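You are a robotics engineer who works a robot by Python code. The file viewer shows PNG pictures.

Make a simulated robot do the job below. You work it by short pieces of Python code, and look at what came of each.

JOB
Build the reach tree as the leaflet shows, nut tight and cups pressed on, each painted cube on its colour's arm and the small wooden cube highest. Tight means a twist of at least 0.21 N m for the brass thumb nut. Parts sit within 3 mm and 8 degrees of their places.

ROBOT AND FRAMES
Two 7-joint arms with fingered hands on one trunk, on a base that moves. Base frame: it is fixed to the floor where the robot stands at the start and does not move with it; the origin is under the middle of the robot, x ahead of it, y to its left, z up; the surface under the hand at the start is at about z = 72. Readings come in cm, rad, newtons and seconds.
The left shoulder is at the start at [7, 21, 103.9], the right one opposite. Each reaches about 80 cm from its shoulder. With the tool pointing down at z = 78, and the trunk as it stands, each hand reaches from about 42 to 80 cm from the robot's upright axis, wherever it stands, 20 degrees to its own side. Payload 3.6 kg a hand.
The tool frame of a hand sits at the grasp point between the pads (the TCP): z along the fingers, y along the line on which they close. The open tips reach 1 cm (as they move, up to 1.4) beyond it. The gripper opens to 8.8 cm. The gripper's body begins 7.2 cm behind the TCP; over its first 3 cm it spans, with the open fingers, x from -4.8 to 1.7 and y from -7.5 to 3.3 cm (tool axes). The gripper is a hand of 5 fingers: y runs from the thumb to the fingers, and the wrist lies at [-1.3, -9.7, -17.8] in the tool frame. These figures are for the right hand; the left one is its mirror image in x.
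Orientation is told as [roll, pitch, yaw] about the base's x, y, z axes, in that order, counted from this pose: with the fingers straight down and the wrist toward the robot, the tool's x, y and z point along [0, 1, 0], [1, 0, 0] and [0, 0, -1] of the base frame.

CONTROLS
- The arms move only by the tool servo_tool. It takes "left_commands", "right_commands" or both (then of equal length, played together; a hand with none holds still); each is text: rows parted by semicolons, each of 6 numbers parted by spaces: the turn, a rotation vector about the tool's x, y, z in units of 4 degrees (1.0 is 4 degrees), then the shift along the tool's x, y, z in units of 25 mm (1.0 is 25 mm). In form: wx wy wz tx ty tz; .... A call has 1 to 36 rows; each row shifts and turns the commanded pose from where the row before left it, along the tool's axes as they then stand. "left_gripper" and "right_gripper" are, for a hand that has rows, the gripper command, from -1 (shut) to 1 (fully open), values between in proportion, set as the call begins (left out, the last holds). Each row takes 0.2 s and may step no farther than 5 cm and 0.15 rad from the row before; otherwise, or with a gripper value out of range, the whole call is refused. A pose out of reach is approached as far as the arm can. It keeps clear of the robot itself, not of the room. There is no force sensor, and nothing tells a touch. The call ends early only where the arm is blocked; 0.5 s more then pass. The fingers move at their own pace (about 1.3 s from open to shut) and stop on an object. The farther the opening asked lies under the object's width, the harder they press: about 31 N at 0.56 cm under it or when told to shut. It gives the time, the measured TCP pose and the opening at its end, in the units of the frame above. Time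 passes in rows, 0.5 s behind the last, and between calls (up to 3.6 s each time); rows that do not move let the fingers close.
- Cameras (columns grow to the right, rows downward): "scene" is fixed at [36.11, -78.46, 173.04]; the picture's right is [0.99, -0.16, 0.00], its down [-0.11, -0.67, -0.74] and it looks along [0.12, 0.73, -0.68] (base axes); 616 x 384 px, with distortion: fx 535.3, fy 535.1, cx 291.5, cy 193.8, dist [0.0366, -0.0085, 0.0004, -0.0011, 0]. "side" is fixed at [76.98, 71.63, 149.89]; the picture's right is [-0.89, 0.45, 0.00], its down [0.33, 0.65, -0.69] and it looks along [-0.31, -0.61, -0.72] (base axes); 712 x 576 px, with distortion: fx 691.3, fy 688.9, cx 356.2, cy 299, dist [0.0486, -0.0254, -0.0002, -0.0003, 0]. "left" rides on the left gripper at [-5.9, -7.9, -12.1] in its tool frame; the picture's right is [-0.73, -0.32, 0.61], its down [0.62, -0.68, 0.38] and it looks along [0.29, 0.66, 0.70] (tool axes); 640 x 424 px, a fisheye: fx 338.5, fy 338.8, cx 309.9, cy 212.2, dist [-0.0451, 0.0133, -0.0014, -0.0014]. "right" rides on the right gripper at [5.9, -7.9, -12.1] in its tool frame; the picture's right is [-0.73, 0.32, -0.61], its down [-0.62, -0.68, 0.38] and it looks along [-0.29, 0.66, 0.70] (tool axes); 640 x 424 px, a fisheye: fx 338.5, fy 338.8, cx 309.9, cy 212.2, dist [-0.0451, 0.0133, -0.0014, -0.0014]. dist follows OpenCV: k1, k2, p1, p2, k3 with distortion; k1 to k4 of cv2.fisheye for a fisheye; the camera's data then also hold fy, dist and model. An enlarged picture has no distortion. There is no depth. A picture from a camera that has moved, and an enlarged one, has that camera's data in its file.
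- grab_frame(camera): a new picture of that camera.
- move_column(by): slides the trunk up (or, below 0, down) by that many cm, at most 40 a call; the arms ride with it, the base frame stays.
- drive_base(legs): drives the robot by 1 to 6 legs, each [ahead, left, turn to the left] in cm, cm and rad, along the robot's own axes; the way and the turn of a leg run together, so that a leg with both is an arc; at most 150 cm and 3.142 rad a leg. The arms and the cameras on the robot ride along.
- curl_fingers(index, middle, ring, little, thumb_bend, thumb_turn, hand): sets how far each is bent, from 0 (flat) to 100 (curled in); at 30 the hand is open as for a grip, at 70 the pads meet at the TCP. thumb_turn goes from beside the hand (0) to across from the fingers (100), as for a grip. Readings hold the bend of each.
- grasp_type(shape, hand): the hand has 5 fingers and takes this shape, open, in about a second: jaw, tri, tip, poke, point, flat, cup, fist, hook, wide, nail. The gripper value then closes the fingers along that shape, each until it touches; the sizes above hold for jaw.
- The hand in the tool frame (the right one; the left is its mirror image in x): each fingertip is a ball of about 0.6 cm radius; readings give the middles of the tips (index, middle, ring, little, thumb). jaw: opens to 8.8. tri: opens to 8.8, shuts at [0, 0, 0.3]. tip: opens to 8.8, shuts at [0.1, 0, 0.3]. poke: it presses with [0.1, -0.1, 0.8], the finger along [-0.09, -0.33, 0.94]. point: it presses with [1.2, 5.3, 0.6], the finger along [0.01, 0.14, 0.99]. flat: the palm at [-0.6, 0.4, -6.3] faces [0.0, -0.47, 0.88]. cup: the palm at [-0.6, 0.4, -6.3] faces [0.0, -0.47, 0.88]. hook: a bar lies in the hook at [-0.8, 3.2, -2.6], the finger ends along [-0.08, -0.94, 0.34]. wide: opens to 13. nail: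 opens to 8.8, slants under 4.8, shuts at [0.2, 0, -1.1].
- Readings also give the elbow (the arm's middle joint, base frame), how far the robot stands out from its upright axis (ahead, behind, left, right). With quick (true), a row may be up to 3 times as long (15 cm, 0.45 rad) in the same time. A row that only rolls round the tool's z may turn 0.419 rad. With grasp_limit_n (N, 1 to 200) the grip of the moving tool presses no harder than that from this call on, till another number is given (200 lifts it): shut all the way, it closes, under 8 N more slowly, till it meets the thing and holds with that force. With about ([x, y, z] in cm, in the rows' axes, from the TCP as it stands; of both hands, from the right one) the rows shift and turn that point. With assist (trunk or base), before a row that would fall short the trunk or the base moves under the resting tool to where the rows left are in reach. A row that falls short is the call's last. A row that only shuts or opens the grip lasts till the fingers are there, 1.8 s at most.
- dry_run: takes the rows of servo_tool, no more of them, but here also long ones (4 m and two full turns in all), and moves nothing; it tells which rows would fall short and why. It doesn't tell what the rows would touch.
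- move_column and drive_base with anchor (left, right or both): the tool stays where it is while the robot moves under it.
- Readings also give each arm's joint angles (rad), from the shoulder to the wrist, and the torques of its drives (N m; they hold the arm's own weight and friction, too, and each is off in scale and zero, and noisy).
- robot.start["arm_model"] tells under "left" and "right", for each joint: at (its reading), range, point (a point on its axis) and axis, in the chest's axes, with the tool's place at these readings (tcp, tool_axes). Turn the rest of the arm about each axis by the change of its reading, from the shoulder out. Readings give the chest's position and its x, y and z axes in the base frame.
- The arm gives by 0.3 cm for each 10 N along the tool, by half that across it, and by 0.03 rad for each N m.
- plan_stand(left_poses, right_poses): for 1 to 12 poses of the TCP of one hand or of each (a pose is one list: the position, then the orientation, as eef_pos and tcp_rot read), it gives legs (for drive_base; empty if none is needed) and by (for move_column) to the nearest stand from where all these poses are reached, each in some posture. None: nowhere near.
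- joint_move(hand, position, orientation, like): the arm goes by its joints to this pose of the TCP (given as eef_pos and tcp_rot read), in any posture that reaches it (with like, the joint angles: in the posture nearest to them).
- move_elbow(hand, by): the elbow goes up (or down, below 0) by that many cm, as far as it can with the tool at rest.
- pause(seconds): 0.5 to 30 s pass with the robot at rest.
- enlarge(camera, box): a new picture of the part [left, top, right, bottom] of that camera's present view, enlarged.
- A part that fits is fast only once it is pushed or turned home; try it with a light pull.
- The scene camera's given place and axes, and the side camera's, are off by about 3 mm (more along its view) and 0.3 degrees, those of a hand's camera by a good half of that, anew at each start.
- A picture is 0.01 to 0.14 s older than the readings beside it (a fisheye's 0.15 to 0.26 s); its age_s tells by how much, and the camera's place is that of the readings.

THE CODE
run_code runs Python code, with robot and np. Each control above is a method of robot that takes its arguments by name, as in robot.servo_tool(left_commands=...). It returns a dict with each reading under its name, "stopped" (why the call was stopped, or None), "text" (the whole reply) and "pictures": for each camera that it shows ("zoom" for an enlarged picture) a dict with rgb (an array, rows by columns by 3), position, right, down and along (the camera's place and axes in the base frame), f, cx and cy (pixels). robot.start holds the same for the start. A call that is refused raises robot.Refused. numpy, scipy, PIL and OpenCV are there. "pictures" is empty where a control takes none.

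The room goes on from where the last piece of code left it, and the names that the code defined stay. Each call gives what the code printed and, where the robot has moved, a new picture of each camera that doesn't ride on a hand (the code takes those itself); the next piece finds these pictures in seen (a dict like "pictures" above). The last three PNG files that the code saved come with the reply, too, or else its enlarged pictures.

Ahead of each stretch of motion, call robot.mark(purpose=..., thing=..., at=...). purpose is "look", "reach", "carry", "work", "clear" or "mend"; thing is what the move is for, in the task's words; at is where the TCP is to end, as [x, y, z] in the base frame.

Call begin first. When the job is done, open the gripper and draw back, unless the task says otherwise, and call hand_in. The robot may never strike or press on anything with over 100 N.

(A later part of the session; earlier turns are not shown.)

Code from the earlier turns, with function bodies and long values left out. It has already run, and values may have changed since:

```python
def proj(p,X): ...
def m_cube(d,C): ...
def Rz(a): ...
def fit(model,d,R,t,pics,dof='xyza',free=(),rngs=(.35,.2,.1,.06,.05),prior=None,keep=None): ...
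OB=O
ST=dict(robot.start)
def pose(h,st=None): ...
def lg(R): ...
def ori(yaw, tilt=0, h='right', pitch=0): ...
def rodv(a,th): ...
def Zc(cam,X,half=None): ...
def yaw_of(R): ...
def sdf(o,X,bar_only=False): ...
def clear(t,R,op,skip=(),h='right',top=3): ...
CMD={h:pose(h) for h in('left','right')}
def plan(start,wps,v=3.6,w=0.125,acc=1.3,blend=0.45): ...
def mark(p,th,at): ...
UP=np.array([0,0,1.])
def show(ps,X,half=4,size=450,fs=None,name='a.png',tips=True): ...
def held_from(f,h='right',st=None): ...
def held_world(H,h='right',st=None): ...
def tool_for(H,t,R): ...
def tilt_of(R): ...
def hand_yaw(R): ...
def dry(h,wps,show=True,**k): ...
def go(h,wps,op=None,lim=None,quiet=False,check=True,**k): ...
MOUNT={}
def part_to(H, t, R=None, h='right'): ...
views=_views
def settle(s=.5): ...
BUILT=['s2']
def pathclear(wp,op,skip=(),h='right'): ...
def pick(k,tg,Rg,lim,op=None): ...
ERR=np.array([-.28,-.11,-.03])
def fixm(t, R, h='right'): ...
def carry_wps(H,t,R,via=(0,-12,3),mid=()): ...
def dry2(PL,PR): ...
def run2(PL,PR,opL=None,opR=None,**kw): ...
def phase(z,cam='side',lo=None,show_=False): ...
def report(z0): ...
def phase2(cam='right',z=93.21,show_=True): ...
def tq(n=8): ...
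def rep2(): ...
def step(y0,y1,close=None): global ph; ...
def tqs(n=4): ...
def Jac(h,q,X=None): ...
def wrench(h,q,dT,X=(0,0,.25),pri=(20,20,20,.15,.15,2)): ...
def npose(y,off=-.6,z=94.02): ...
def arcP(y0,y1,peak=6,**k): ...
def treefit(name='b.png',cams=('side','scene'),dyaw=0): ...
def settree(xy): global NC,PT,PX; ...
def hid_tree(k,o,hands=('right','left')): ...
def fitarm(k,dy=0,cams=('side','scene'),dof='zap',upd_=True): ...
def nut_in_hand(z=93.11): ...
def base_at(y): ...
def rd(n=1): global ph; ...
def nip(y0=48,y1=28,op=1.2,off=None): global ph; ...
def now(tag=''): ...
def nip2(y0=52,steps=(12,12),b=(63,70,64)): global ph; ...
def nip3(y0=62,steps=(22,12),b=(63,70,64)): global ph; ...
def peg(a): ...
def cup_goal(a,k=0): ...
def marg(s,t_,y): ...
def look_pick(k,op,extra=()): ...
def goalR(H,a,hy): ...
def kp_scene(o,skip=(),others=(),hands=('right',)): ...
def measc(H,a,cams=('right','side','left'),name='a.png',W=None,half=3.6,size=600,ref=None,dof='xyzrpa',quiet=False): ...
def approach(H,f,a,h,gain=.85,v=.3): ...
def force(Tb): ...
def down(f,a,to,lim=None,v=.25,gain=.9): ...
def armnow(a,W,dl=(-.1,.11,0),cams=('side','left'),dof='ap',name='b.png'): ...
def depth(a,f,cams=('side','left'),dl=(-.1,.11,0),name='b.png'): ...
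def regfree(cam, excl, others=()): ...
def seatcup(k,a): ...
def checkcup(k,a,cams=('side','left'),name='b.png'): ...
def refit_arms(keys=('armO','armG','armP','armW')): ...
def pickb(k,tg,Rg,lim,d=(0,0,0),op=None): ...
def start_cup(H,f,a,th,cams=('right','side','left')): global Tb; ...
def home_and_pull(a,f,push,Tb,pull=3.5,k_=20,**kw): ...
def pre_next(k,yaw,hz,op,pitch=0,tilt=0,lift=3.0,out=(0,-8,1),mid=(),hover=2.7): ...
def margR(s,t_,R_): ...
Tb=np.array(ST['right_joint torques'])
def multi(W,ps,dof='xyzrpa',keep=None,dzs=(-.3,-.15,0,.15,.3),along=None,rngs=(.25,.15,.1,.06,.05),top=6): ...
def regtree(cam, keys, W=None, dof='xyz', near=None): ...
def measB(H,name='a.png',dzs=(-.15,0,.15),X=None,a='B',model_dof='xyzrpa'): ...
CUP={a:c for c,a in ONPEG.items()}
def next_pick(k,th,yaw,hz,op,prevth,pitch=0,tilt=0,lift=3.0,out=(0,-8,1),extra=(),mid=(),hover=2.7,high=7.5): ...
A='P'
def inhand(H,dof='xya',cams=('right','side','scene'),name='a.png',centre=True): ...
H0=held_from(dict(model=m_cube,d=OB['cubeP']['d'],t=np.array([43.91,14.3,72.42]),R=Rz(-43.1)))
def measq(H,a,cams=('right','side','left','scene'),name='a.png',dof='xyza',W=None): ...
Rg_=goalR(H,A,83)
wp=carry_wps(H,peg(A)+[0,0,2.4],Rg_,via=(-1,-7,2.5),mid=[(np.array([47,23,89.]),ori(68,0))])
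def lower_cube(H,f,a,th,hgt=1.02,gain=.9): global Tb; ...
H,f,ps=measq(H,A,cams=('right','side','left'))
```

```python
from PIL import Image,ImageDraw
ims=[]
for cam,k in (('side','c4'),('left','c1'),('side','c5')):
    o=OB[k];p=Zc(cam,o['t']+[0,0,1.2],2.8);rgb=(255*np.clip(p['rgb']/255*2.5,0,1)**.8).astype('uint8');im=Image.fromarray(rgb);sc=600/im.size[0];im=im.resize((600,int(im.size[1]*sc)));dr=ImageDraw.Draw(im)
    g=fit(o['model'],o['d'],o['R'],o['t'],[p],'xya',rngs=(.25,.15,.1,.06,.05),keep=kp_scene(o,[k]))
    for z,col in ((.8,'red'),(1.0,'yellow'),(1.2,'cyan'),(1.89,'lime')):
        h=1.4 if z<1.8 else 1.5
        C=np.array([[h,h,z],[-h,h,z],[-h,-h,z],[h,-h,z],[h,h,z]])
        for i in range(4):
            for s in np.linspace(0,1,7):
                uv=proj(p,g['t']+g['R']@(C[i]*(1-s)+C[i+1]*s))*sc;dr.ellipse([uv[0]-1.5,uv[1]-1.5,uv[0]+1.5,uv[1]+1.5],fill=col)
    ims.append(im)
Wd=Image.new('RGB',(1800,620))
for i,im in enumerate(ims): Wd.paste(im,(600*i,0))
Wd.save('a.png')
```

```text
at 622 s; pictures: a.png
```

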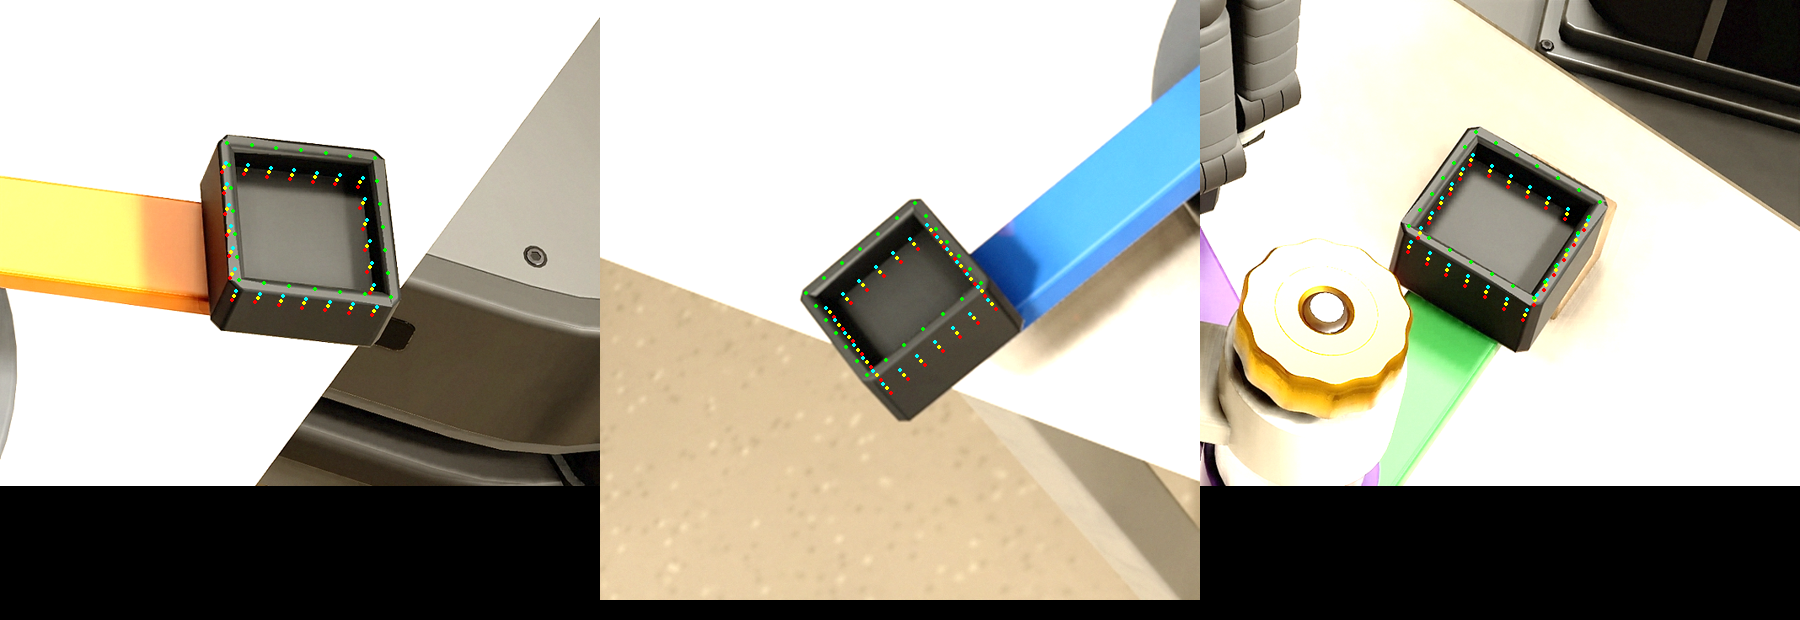

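```python
def setcube(k,a):
    OB[k]=dict(OB[k],t=peg(a)+[0,0,.97],R=OB[CUP[a]]['R'])
    if k not in BUILT: BUILT.append(k)
def checkcube(k,a,cams=('side','left','scene'),name='b.png'):
    BUILT.remove(k);H_,f_,ps=measq(None,a,cams=cams,W=dict(OB[k]),name=name,dof='xyzrpa');BUILT.append(k);return f_
t1,R1=CMD['right'];go('right',[(t1+[-.02,.04,-.25],R1,.3)],quiet=True);force(Tb)
setcube('cubeP','P')
tg,Rg=next_pick('cubeG','green cube',65.5,1.75,3.6,'purple cube',lift=2.5,out=(0,-7,.5),mid=[(np.array([49,15,87.]),ori(73,0))])
fP=checkcube('cubeP','P',cams=('side','left'))
```

```text
force on the cup [ 1.   1.6 -5. ] op 2.01
least room [('cubeP', 0.4), ('cubeP', 1.07), ('cubeP', 1.19)]
opened 3.58 [[0.81, 2.48, 0.28], [-0.72, 2.33, 0.29], [-2.09, -0.47, -4.76], [-3.12, -0.66, -5.28], [-0.07, -2.48, 0.35]]
right t=628.1 [48.9 -3.4 77.5] err [ 0.29 -0.26  0.38] [ 0.03 -0.01  0.28] open 3.59 q [1.667, 2.192, -2.433, 1.766, 2.269, -0.485, -1.477] chest z 119.33
[ 0.57 -0.14  3.12] elbow [26.12, -19.56, 115.93]
right [-0.07 -0.08  0.  ] -1.0 0.009 [116]
side [0.   0.02 0.  ] 0.1 0.011 [101, 94]
side [ 0.06 -0.02] 0.011 [119]; left [-0.23  0.18] 0.007 [113];  
off cup [0.15 0.06] above cup bottom 1.12 tilt [-1.12 -0.62] yaw err 1.3 mad 0.007 [86, 81] | moved in hand [0.15 0.06 0.15]
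at 629 s; pictures: scene, side, a.png, b.png
```

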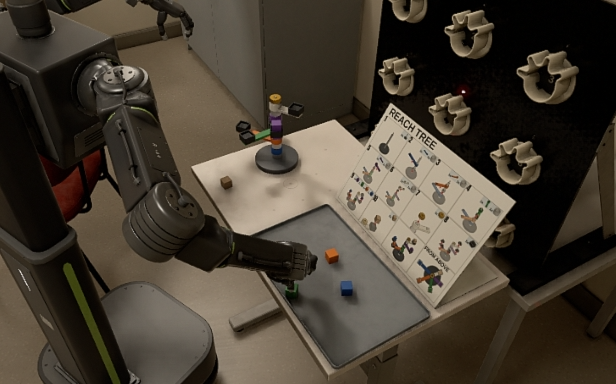

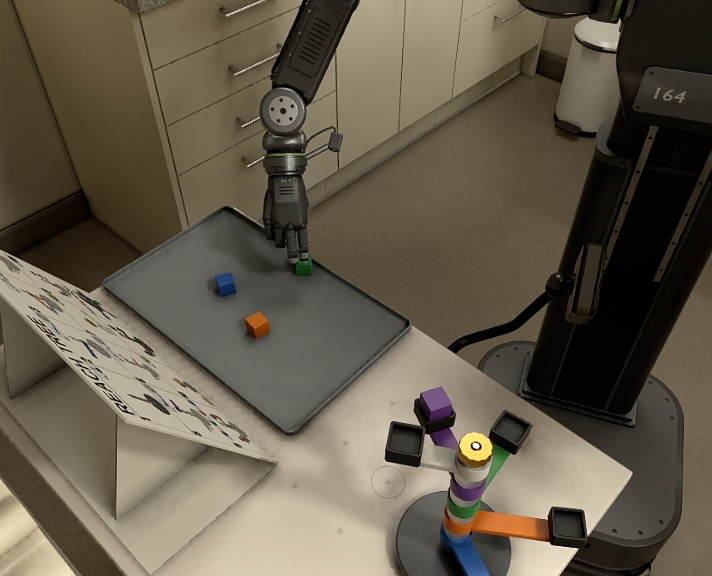

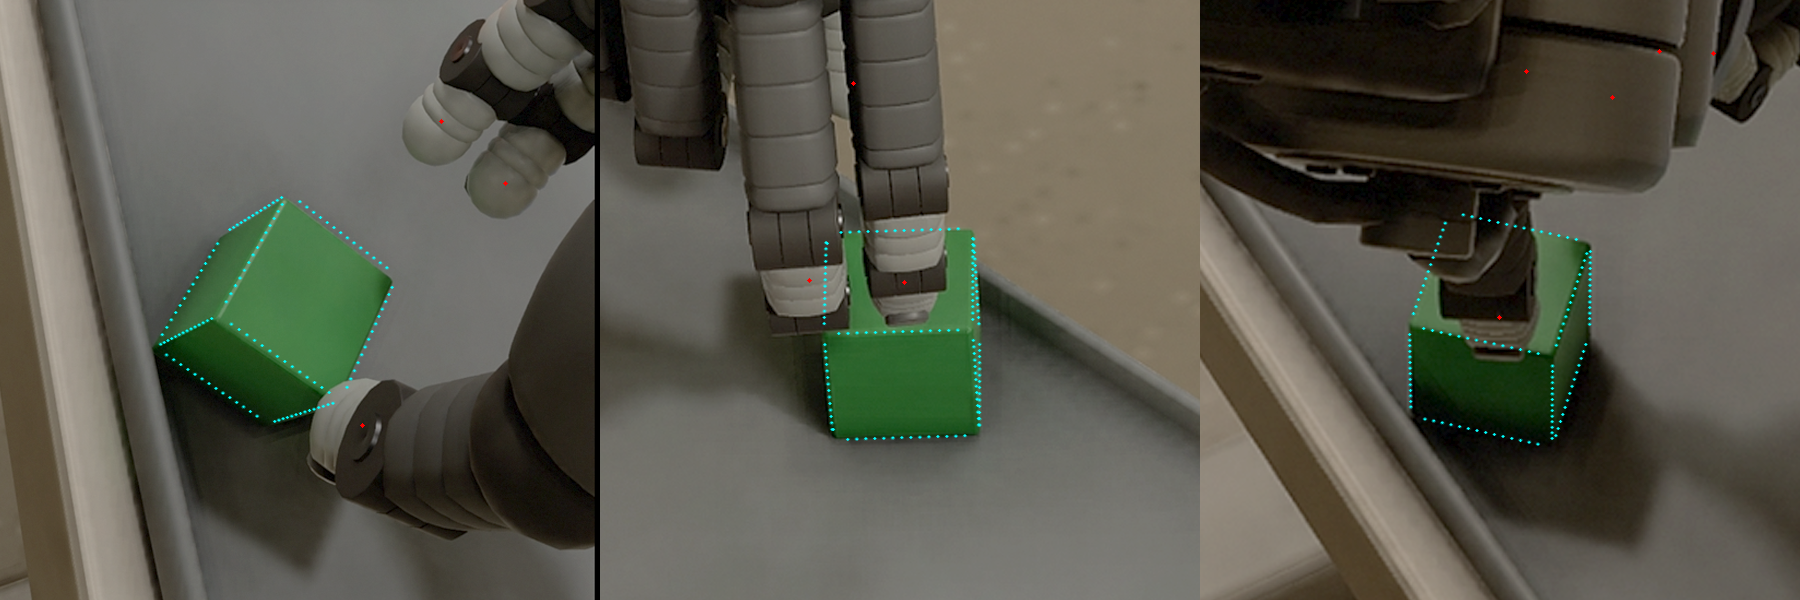

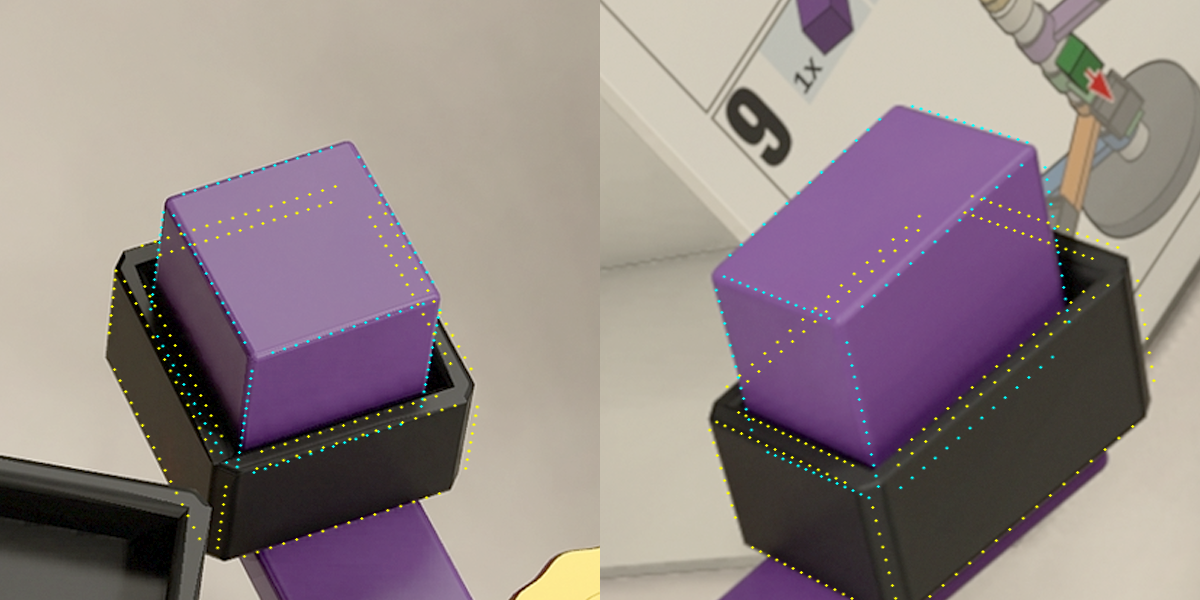

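```python
OB['cubeP']['t']=peg('P')+[.08,.05,1.1]
mark('reach','green cube',tg);H=pick('cubeG',tg+[-.05,-.05,0],Rg,8)
H=inhand(H)
A='G';Rg_=goalR(H,A,25)
wp=carry_wps(H,peg(A)+[0,0,2.4],Rg_,via=(-.5,-7,2.5),mid=[(np.array([46,16,86.]),ori(50,0))])
def showpath(wp,op=2.4,down=1.4):
    P=plan(CMD['right'],wp)
    print(len(P),[ (np.round(t_,0).tolist(),clear(t_+ERR,R_,op,top=1)[0]) for t_,R_ in P]);print(dry('right',wp+[(wp[-1][0]-down*UP,wp[-1][1])]))
showpath(wp)
```

```text
at grasp [-0.17  0.2  -0.06]
right t=631.5 [48.08 -3.14 74.29] err [ 0.08 -0.09  0.29] [-0.41  0.13  0.33] open 1.85 q [1.93, 2.314, -2.56, 1.696, 1.983, -0.576, -1.36] chest z 119.88
  tips [[0.68, 1.31, 0.29], [-0.82, 1.25, 0.31], [-2.18, -0.63, -4.73], [-2.99, -0.72, -5.4], [0.04, -2.0, 0.29]] [64.0, 64.0, 97.0, 98.0, 58.0, 100.0]
in hand [-0.22 -0.2   0.  ] [ 0.   0.  -2.2] 0.007 [84] H [-0.15 -0.57  1.87]
19 [([48.0, -3.0, 75.0], ('rim', 0.86)), ([48.0, -3.0, 76.0], ('rim', 2.33)), ([48.0, -3.0, 79.0], ('rim', 4.47)), ([48.0, -2.0, 81.0], ('rim', 7.27)), ([48.0, 2.0, 82.0], ('rim', 8.3)), ([47.0, 5.0, 83.0], ('rim', 9.36)), ([47.0, 8.0, 84.0], ('rim', 10.46)), ([46.0, 12.0, 85.0], ('rim', 11.5)), ([46.0, 15.0, 86.0], ('rim', 11.61)), ([46.0, 19.0, 87.0], ('rim', 12.43)), ([45.0, 22.0, 87.0], ('c2', 11.63)), ([45.0, 25.0, 88.0], ('c2', 8.6)), ([44.0, 29.0, 89.0], ('c2', 5.93)), ([44.0, 32.0, 90.0], ('c2', 3.82)), ([44.0, 36.0, 91.0], ('cubeP', 2.27)), ([44.0, 39.0, 91.0], ('cubeP', 2.38)), ([44.0, 42.0, 90.0], ('armW', 2.93)), ([44.0, 43.0, 89.0], ('c5', 2.35)), ([44.0, 43.0, 88.0], ('c5', 1.56))]
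True
at 631 s; pictures: scene, side, a.png
```

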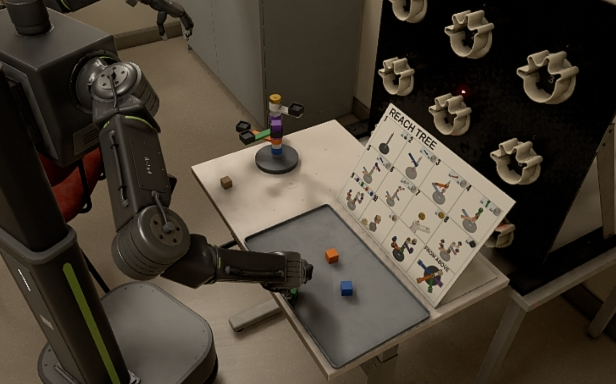

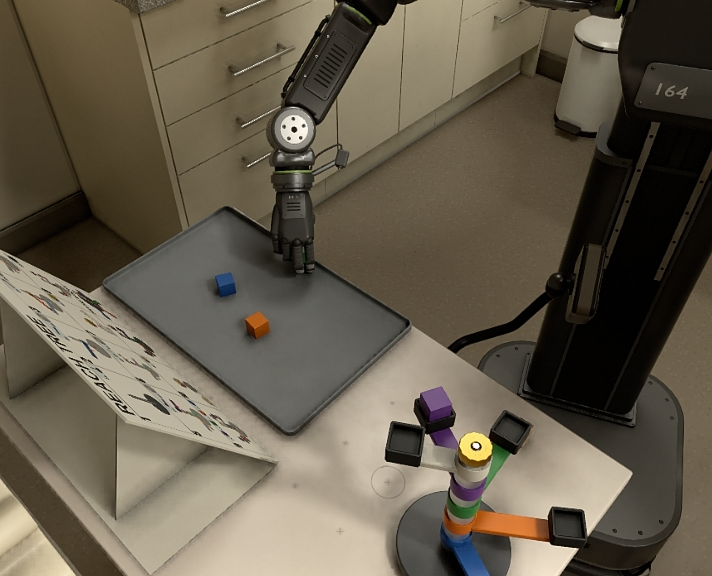

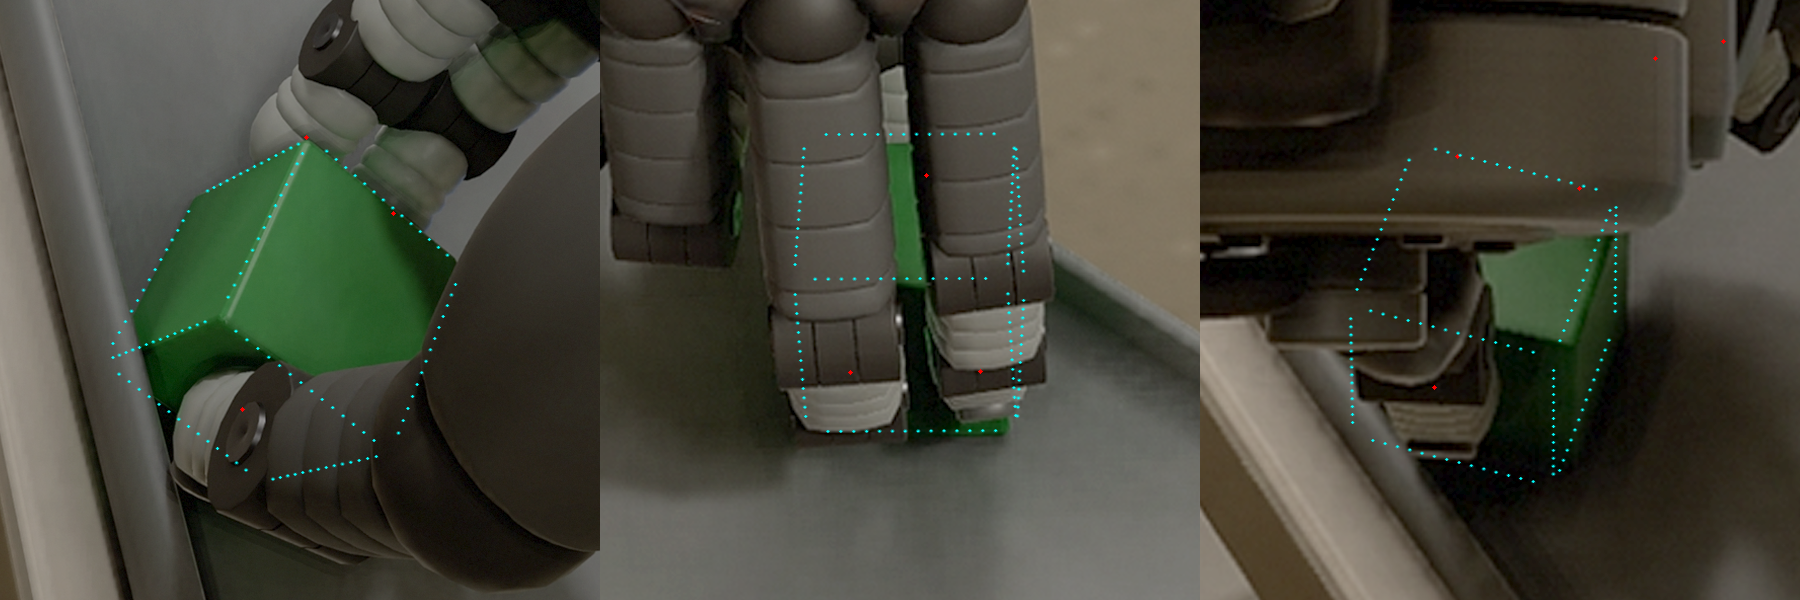

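```python
H=dict(H,t=np.array([-.15,-.47,1.95]));Rg_=goalR(H,A,25)
wp=carry_wps(H,peg(A)+[0,0,2.3],Rg_,via=(-2,-7,2.5),mid=[(np.array([45,16,86.]),ori(50,0))])
if not dry('right',wp): wp=carry_wps(H,peg(A)+[0,0,2.3],Rg_,via=(-1,-7,2.5),mid=[(np.array([46,16,86.]),ori(50,0))])
pathclear(wp,2.4)
mark('carry','green cube',peg(A)+[0,0,3.1]);go('right',wp);settle();H,f,ps=measq(H,A,cams=('right','side','left'))
```

```text
19 rows: right hand would fall short: row 11, 12, 13, 14, 15 (row 11: joint 3, 4 at its end (1 is at the shoulder); short by 2.9 cm and 0.052 rad; another posture of the arm reaches the last pose; with assist the robot looks for a place from which the rows are in reach)
least room [('rim', 0.99), ('c5', 1.61), ('armW', 2.22)]
19 rows: right hand would fall short: row 12 (row 12: joint 3, 4 at its end (1 is at the shoulder); short by 2.3 cm and 0.052 rad; another posture of the arm reaches the last pose; with assist the robot looks for a place from which the rows are in reach)
Traceback (most recent call last):
  File "code228", line 5, in <module>
    mark('carry','green cube',peg(A)+[0,0,3.1]);go('right',wp);settle();H,f,ps=measq(H,A,cams=('right','side','left'))
                                                ~~^^^^^^^^^^^^
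  File "code35", line 24, in go
    if check and not dry(h,wps,**k): raise RuntimeError('not in reach; nothing moved')
                                     ^^^^^^^^^^^^^^^^^^^^^^^^^^^^^^^^^^^^^^^^^^^^^^^^^
RuntimeError: not in reach; nothing moved
at 631 s; pictures: scene, side
```

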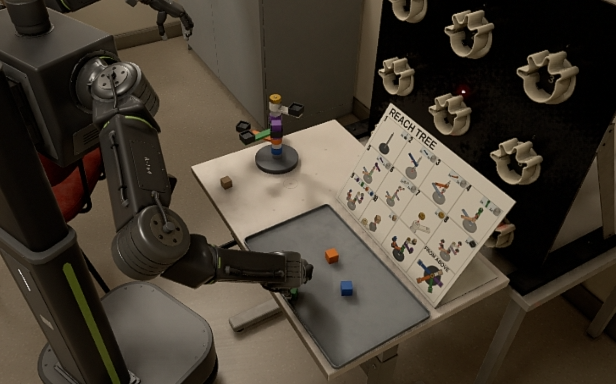

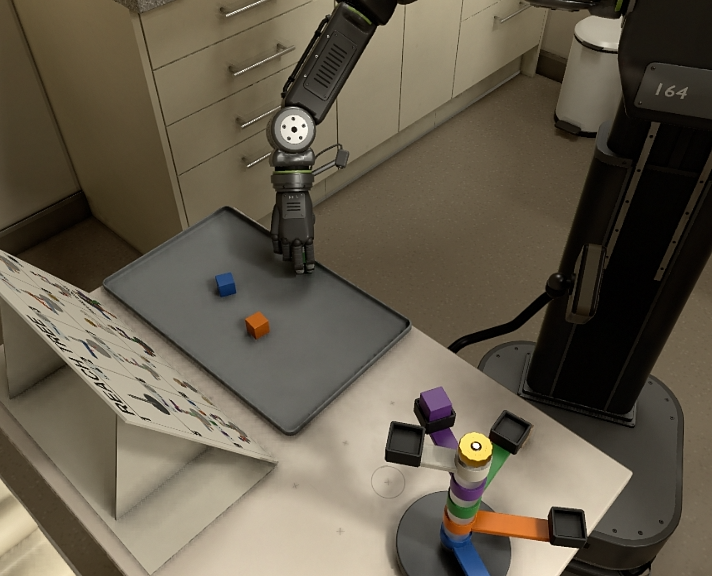

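```python
Rg_=goalR(H,A,115)
wp=carry_wps(H,peg(A)+[0,0,2.3],Rg_,via=(-1,-7,2.5),mid=[(np.array([45.5,16,86.]),ori(90,0))]);showpath(wp)
Rg2=goalR(H,A,25);tp,Rp=fixm(*tool_for(H,peg(A)+[0,0,2.3],Rg2));t1,R1=CMD['right']
wp2=[(t1+3*UP,R1,1.5),(t1+7*UP,R1),(np.array([47,16,85.]),ori(66,0)),(tp+[-.5,-9,2.3],ori(55,0)),(tp+[0,0,2],Rp),(tp,Rp,1.3)];showpath(wp2)
```

```text
19 [([48.0, -3.0, 75.0], ('rim', 0.86)), ([48.0, -3.0, 76.0], ('rim', 2.33)), ([48.0, -3.0, 79.0], ('rim', 4.49)), ([48.0, -2.0, 81.0], ('rim', 7.28)), ([47.0, 2.0, 82.0], ('rim', 8.33)), ([47.0, 5.0, 83.0], ('rim', 9.42)), ([46.0, 8.0, 84.0], ('rim', 10.55)), ([46.0, 12.0, 85.0], ('rim', 11.32)), ([46.0, 15.0, 86.0], ('rim', 11.57)), ([45.0, 19.0, 87.0], ('rim', 12.56)), ([44.0, 22.0, 87.0], ('c2', 11.19)), ([44.0, 25.0, 88.0], ('c2', 8.8)), ([43.0, 29.0, 89.0], ('c2', 6.33)), ([43.0, 32.0, 90.0], ('cubeP', 4.66)), ([42.0, 36.0, 90.0], ('c5', 4.43)), ([43.0, 39.0, 90.0], ('c5', 3.7)), ([43.0, 42.0, 90.0], ('c5', 3.49)), ([43.0, 43.0, 89.0], ('c5', 2.3)), ([43.0, 43.0, 88.0], ('c5', 1.51))]
True
20 [([48.0, -3.0, 75.0], ('rim', 0.86)), ([48.0, -3.0, 76.0], ('rim', 2.32)), ([48.0, -3.0, 79.0], ('rim', 4.46)), ([48.0, -2.0, 81.0], ('rim', 7.22)), ([48.0, 2.0, 82.0], ('rim', 8.15)), ([48.0, 5.0, 83.0], ('rim', 9.14)), ([47.0, 9.0, 83.0], ('rim', 10.2)), ([47.0, 12.0, 84.0], ('rim', 10.83)), ([47.0, 15.0, 85.0], ('rim', 10.9)), ([46.0, 19.0, 86.0], ('rim', 11.82)), ([46.0, 22.0, 87.0], ('c2', 10.99)), ([45.0, 25.0, 88.0], ('c2', 7.96)), ([44.0, 29.0, 89.0], ('c2', 5.37)), ([44.0, 32.0, 90.0], ('cubeP', 3.44)), ([44.0, 36.0, 90.0], ('c2', 2.69)), ([44.0, 38.0, 90.0], ('c2', 2.75)), ([44.0, 40.0, 90.0], ('c2', 2.75)), ([44.0, 42.0, 90.0], ('armW', 2.84)), ([44.0, 43.0, 89.0], ('c5', 2.3)), ([44.0, 43.0, 88.0],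 ('c5', 1.52))]
True
at 631 s; pictures: scene, side
```

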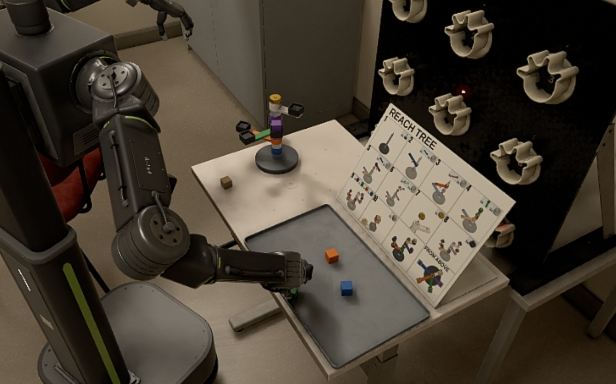

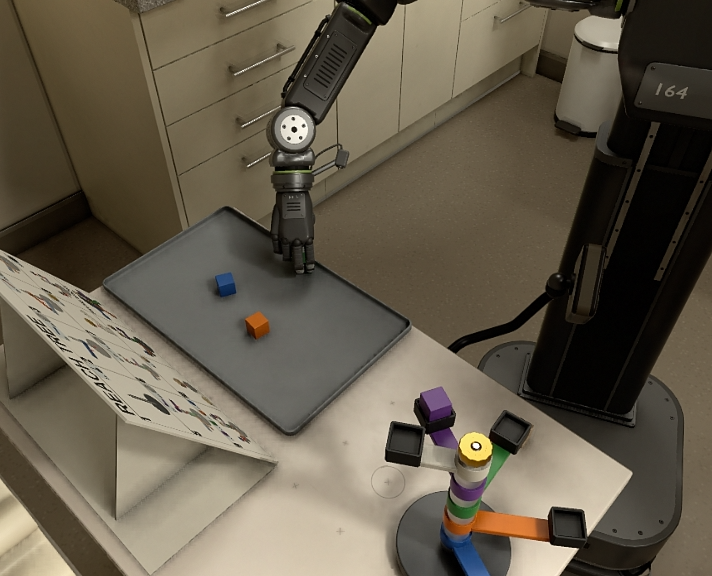

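```python
mark('carry','green cube',peg(A)+[0,0,3.1]);go('right',wp);settle();H,f,ps=measq(H,A,cams=('right','side','left'))
```

```text
right t=635.8 [43.08 42.76 88.88] err [-0.09 -0.03  0.64] [-0.08  0.11  0.3 ] open 1.81 q [1.593, 0.92, -2.026, 1.888, 1.763, -0.552, -0.517] chest z 119.72
right [-0.04 -0.1 ] 0.016 [122]; side [-0.04 -0.06] 0.007 [97]; left [-0.16  0.09] 0.012 [127];  
off cup [0.35 0.36] above cup bottom 2.85 tilt [-0.11 -0.39] yaw err 1.9 mad 0.008 [83, 38, 54] | moved in hand [ 0.15  0.27 -0.11]
at 636 s; pictures: scene, side, a.png
```

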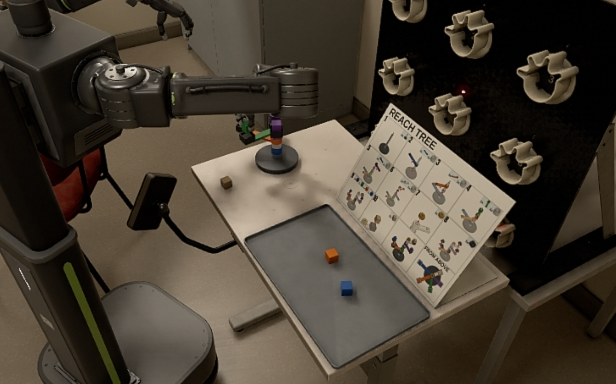

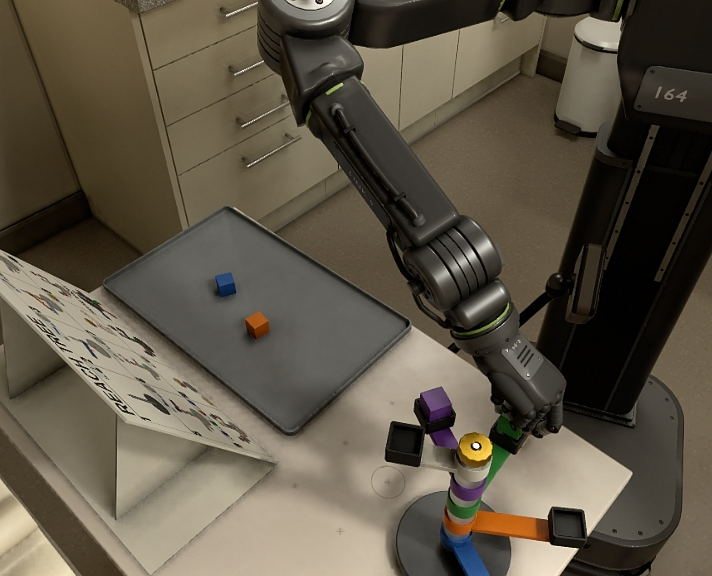

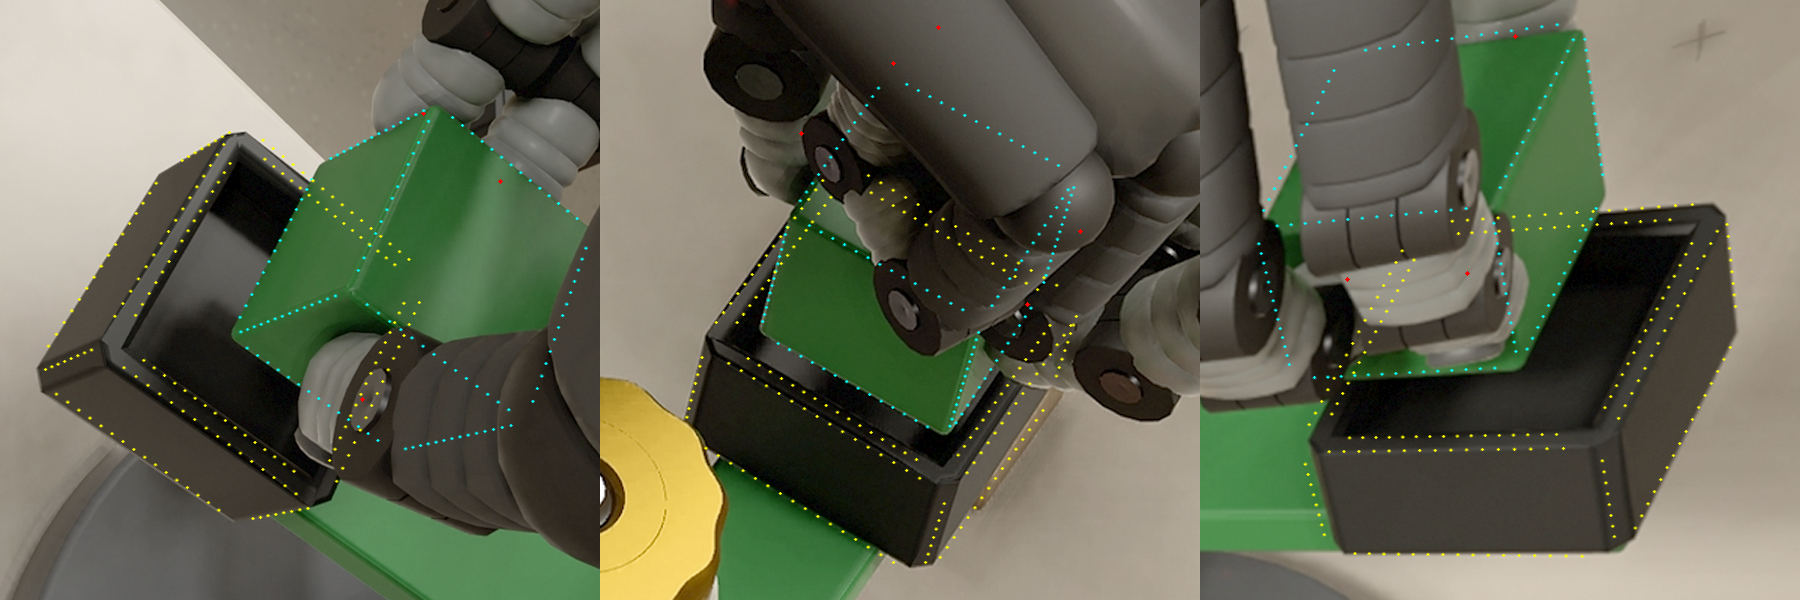

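```python
def centre_cube(H,f,a,th,hgt=2.1,gain=.9,d=(0,0)):
    e=f['t']-peg(a)-np.r_[d,0];Rg_=goalR(H,a,hand_yaw(pose('right')[1]))
    t1,R1=part_to(H,peg(a)+[*(np.array(d)+(1-gain)*e[:2]),hgt],Rg_)
    go('right',[(t1,R1,.35)],quiet=True);settle()
def drop_in(f,a,th,floor=1.08,d=(0,0),gain=.7):
    global Tb
    Tb=np.array(ST['right_joint torques']);e=f['t']-peg(a)-np.r_[d,0];t1,R1=CMD['right'];t1=t1-np.r_[gain*e[:2],0]
    mark('carry',th,pose('right')[0]-np.r_[e[:2],e[2]-floor])
    go('right',[(t1-.1*UP,R1,.2),(t1-(e[2]-floor+.05)*UP,R1,.35)],quiet=True);force(Tb)
centre_cube(H,f,A,'green cube',d=(-.02,-.04));H,f,ps=measq(H,A,cams=('right','side','left'),name=None)
assert np.abs(f['t']-peg(A))[:2].max()<.25 and f['t'][2]-peg(A)[2]>1.7
drop_in(f,A,'green cube',d=(-.02,-.04));H,f,ps=measq(H,A,cams=('right','side','left'))
```

```text
right [-0.01 -0.15] 0.009 [82]; side [-0.03 -0.05] 0.010 [95]; left [-0.18  0.06] 0.014 [92];  
off cup [-0.05 -0.1 ] above cup bottom 1.89 tilt [0.12 0.17] yaw err -0.4 mad 0.012 [57, 20, 42] | moved in hand [-0.03 -0.03  0.13]
force on the cup [-0.3  0.1 -2. ] op 1.79
right [-0.03 -0.14] 0.009 [77]; side [-0.03 -0.05] 0.013 [85]; left [0.06 0.27] 0.010 [49];  
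off cup [-0.22 -0.34] above cup bottom 1.33 tilt [0.12 0.17] yaw err 0.6 mad 0.005 [43, 13, 24] | moved in hand [-0.14 -0.18  0.12]
at 639 s; pictures: scene, side, a.png
```

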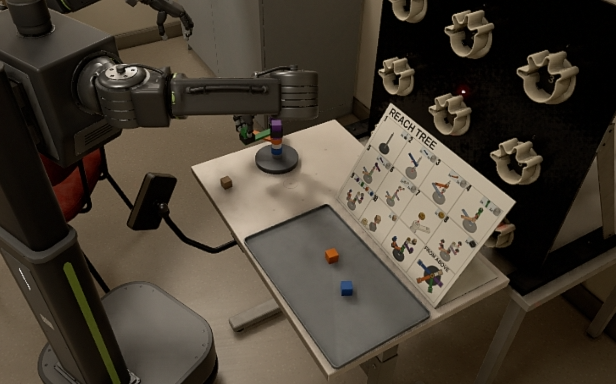

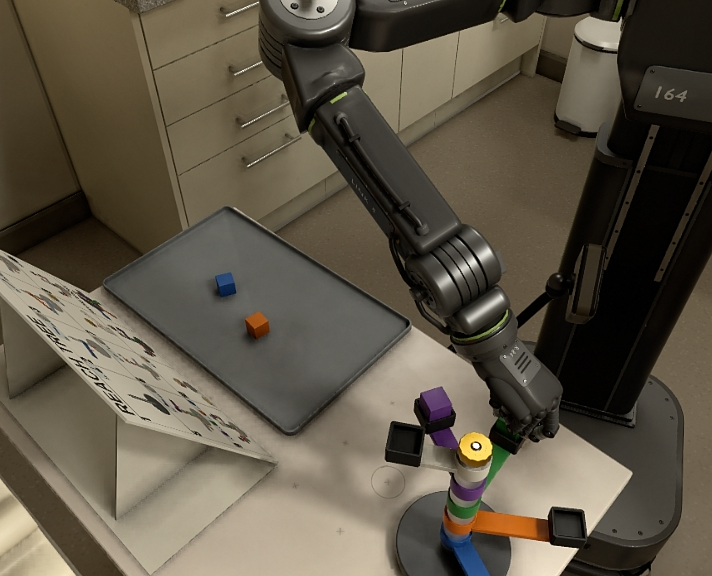

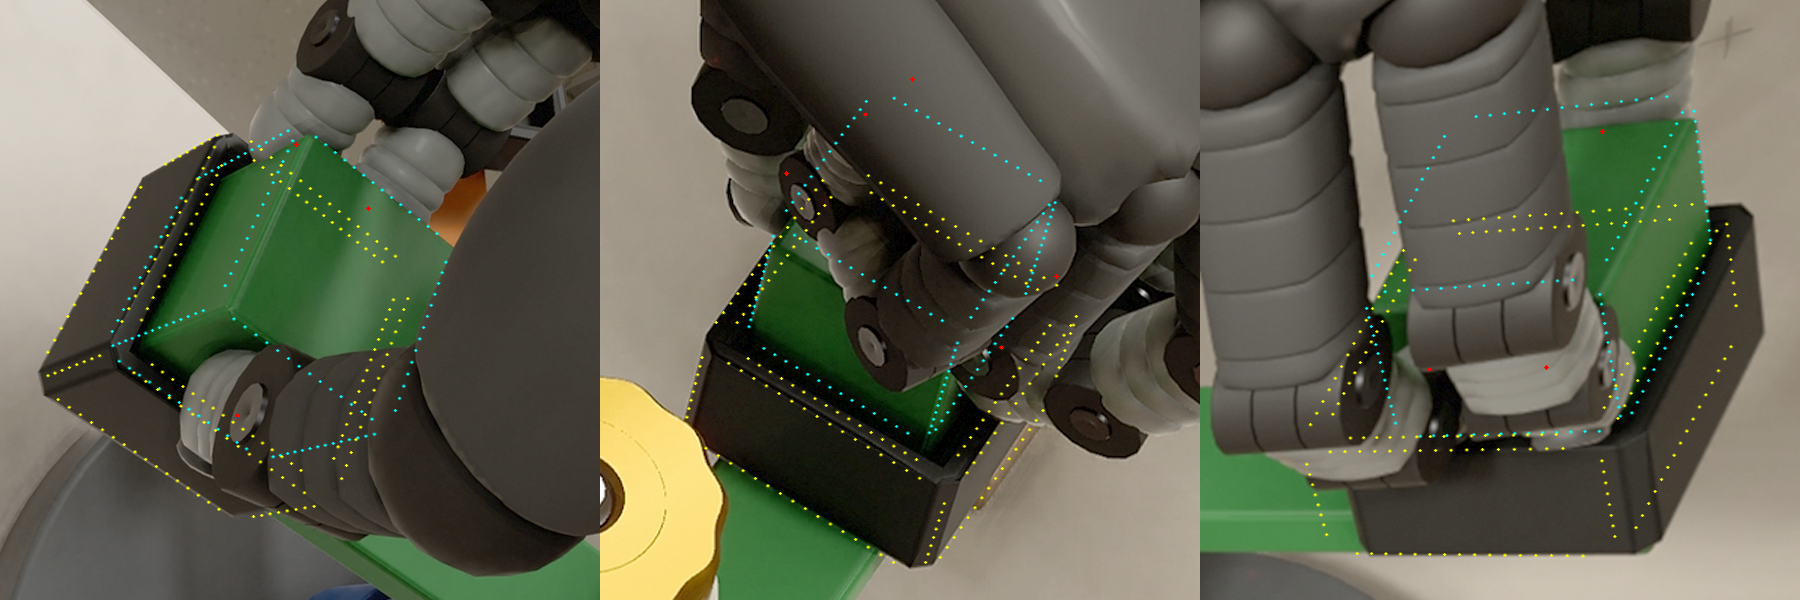

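```python
H,f,ps=measq(None,A,cams=('right','side'),W=dict(f,t=peg(A)+[0,0,1.12]))
```

```text
right [-0.03 -0.14] 0.008 [72]; side [-0.03 -0.05] 0.012 [86];  
off cup [-0.07 -0.19] above cup bottom 1.24 tilt [0.12 0.17] yaw err 0.1 mad 0.004 [50, 14] | moved in hand [-0.07 -0.19  0.12]
at 639 s; pictures: a.png
```

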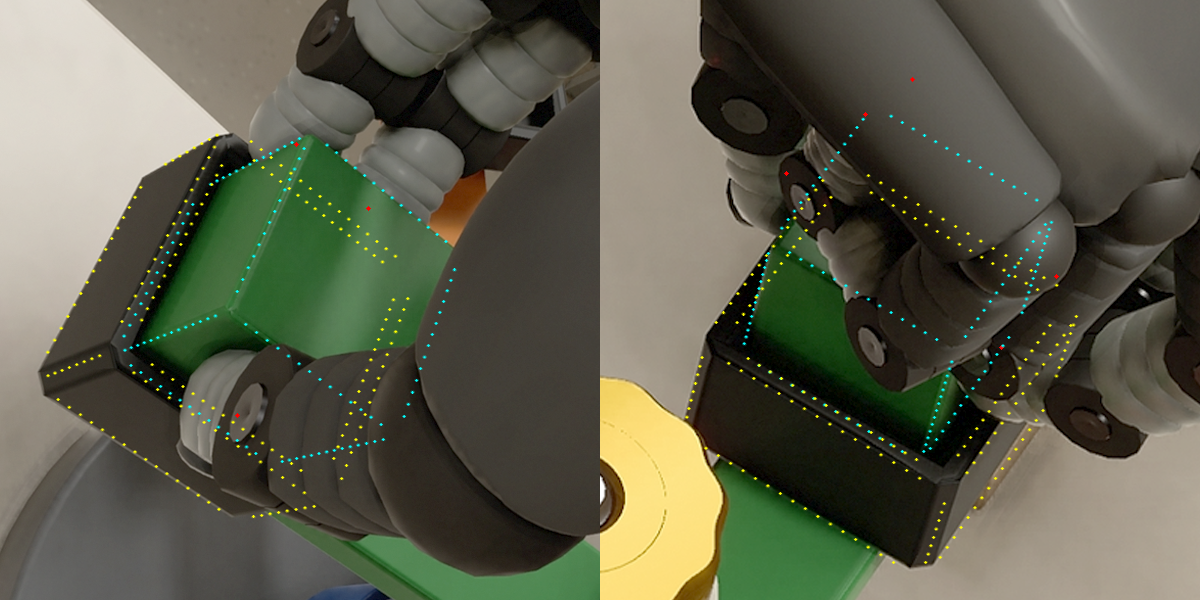

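```python
def setcube(k,a):
    OB[k]=dict(OB[k],t=peg(a)+[0,0,1.1],R=OB[CUP[a]]['R'])
    if k not in BUILT: BUILT.append(k)
setcube('cubeG','G')
tg,Rg=next_pick('cubeO','orange cube',102.7,1.75,3.6,'green cube',lift=2.8,out=(0,-8,.5),mid=[(np.array([49,21,87.]),ori(108,0))])
fG=checkcube('cubeG','G',cams=('side','left','scene'))
```

```text
least room [('cubeG', 0.2), ('cubeG', 0.84), ('cubeG', 1.06)]
opened 3.44 [[0.64, 2.31, 0.47], [-0.7, 2.38, 0.3], [-2.11, -0.63, -4.78], [-3.05, -0.68, -5.2], [0.0, -2.44, 0.3]]
right t=645.2 [59.86  5.44 77.44] err [-0.03 -0.08  0.32] [-0.1   0.21  0.19] open 3.44 q [1.34, 1.487, -2.257, 1.264, 2.854, -0.833, -2.101] chest z 119.81
[0.26 0.03 3.06] elbow [43.98, -8.74, 116.81]
right [-0.14 -0.1   0.  ] -1.5 0.009 [109]
side [-0.01  0.    0.  ] -0.8 0.01 [93, 111]
side [-0.03 -0.06] 0.013 [131]; left [ 0.08 -0.01] 0.012 [108]; scene [ 0.13 -0.  ] 0.013 [46];  
off cup [-0.06 -0.12] above cup bottom 1.2 tilt [ 0.06 -0.91] yaw err 1.1 mad 0.009 [88, 86, 24] | moved in hand [-0.06 -0.12  0.1 ]
at 646 s; pictures: scene, side, a.png, b.png
```

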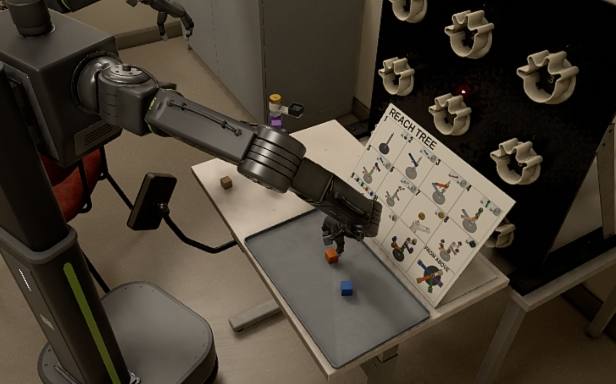

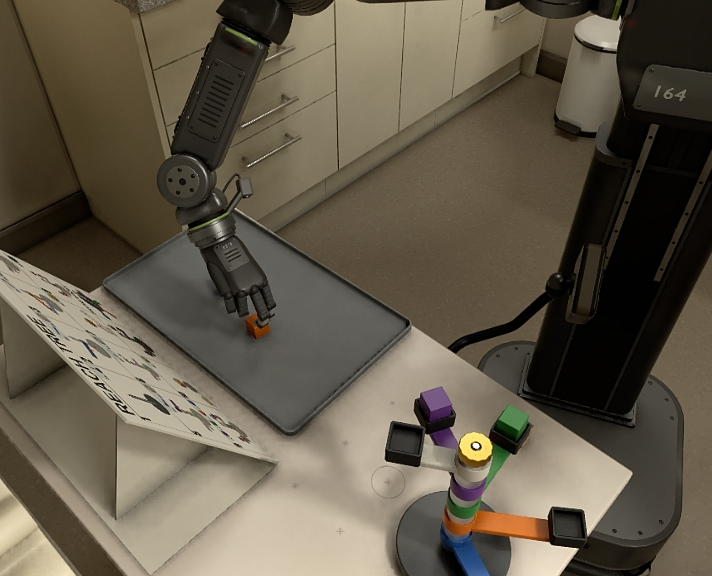

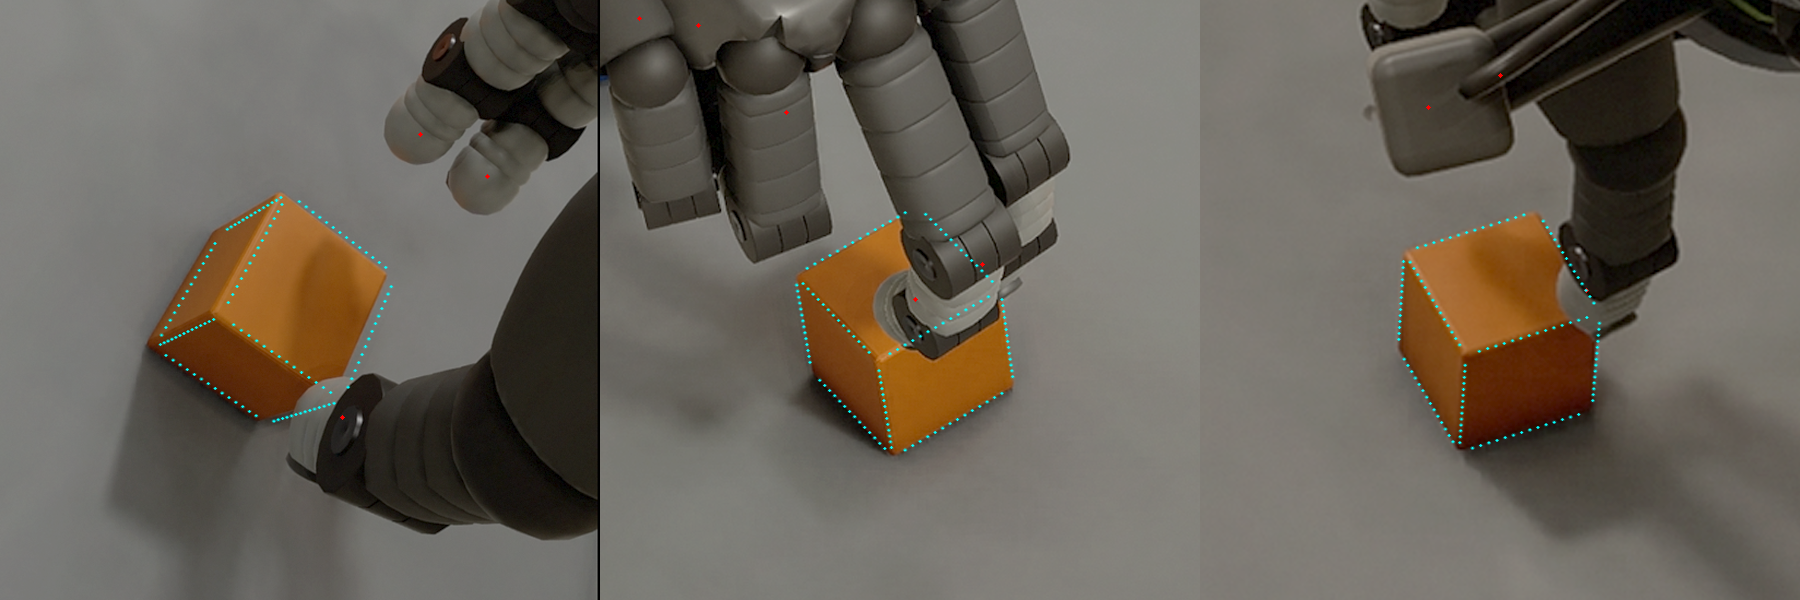

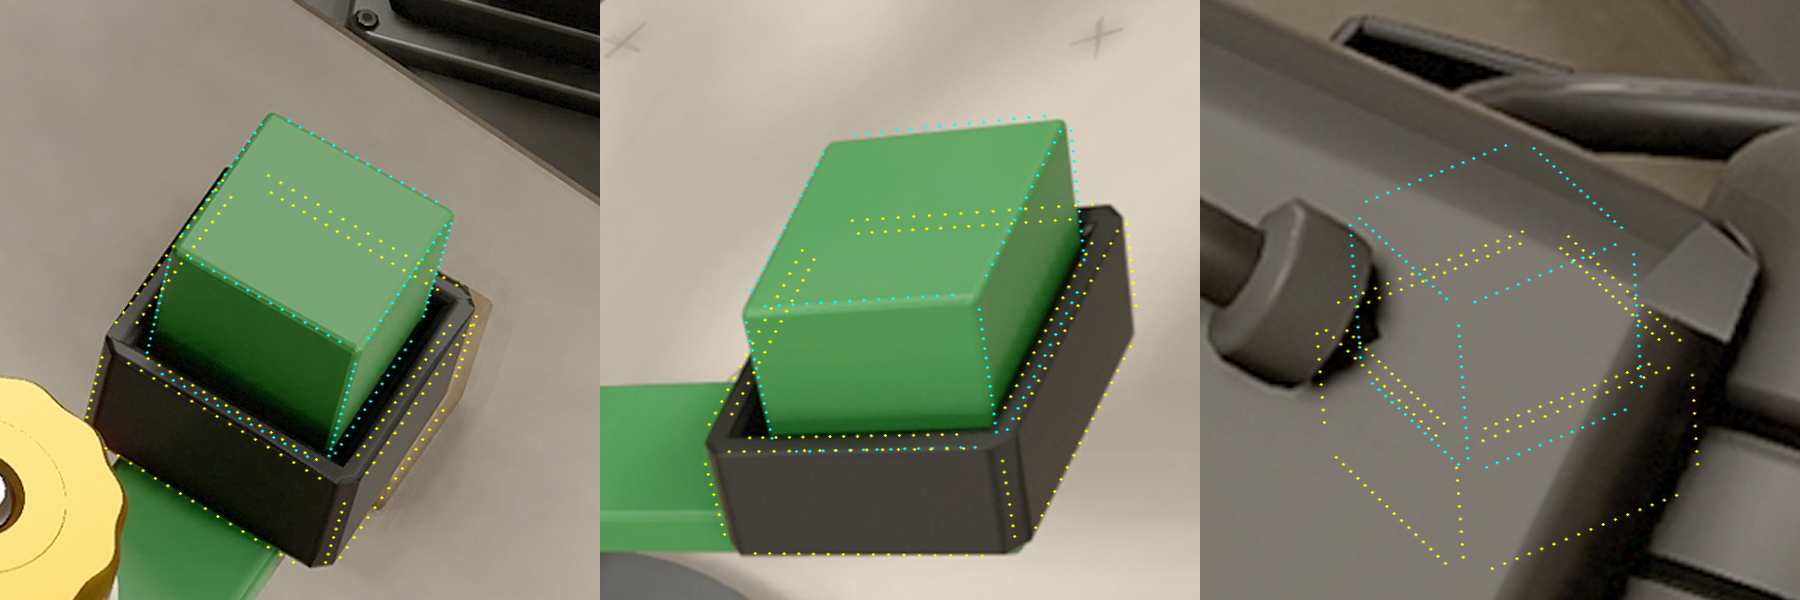

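```python
mark('reach','orange cube',tg);H=pick('cubeO',tg+[-.1,-.08,0],Rg@rodv(np.radians([0,0,1.0])),8)
H=inhand(H)
A='O';Rg_=goalR(H,A,55)
wp=carry_wps(H,peg(A)+[0,0,2.3],Rg_,via=(-3.5,-3,6),mid=[(np.array([48,22,88.5]),ori(88,0)),(np.array([38,38,92.5]),ori(70,0))]);showpath(wp)
def heldclear(H,wp,skip=()):
    C=np.array([[x,y,z] for x in(-1.25,0,1.25) for y in(-1.25,0,1.25) for z in(0,1.2,2.45)]);r=[]
    for t_,R_ in plan(CMD['right'],wp):
        X=(C@H['R'].T+H['t'])@R_.T+t_+ERR
        r.append(min((round(float(sdf(OB[k],X).min()),2),k) for k in BUILT if k not in skip))
    print('held part room',sorted(r)[:3])
heldclear(H,wp,['c4','armO'])
```

```text
Traceback (most recent call last):
  File "code234", line 1, in <module>
    mark('reach','orange cube',tg);H=pick('cubeO',tg+[-.1,-.08,0],Rg@rodv(np.radians([0,0,1.0])),8)
                                                                     ~~~~^^^^^^^^^^^^^^^^^^^^^^^
TypeError: rodv() missing 1 required positional argument: 'th'
at 646 s; pictures: none, as the robot has not moved
```

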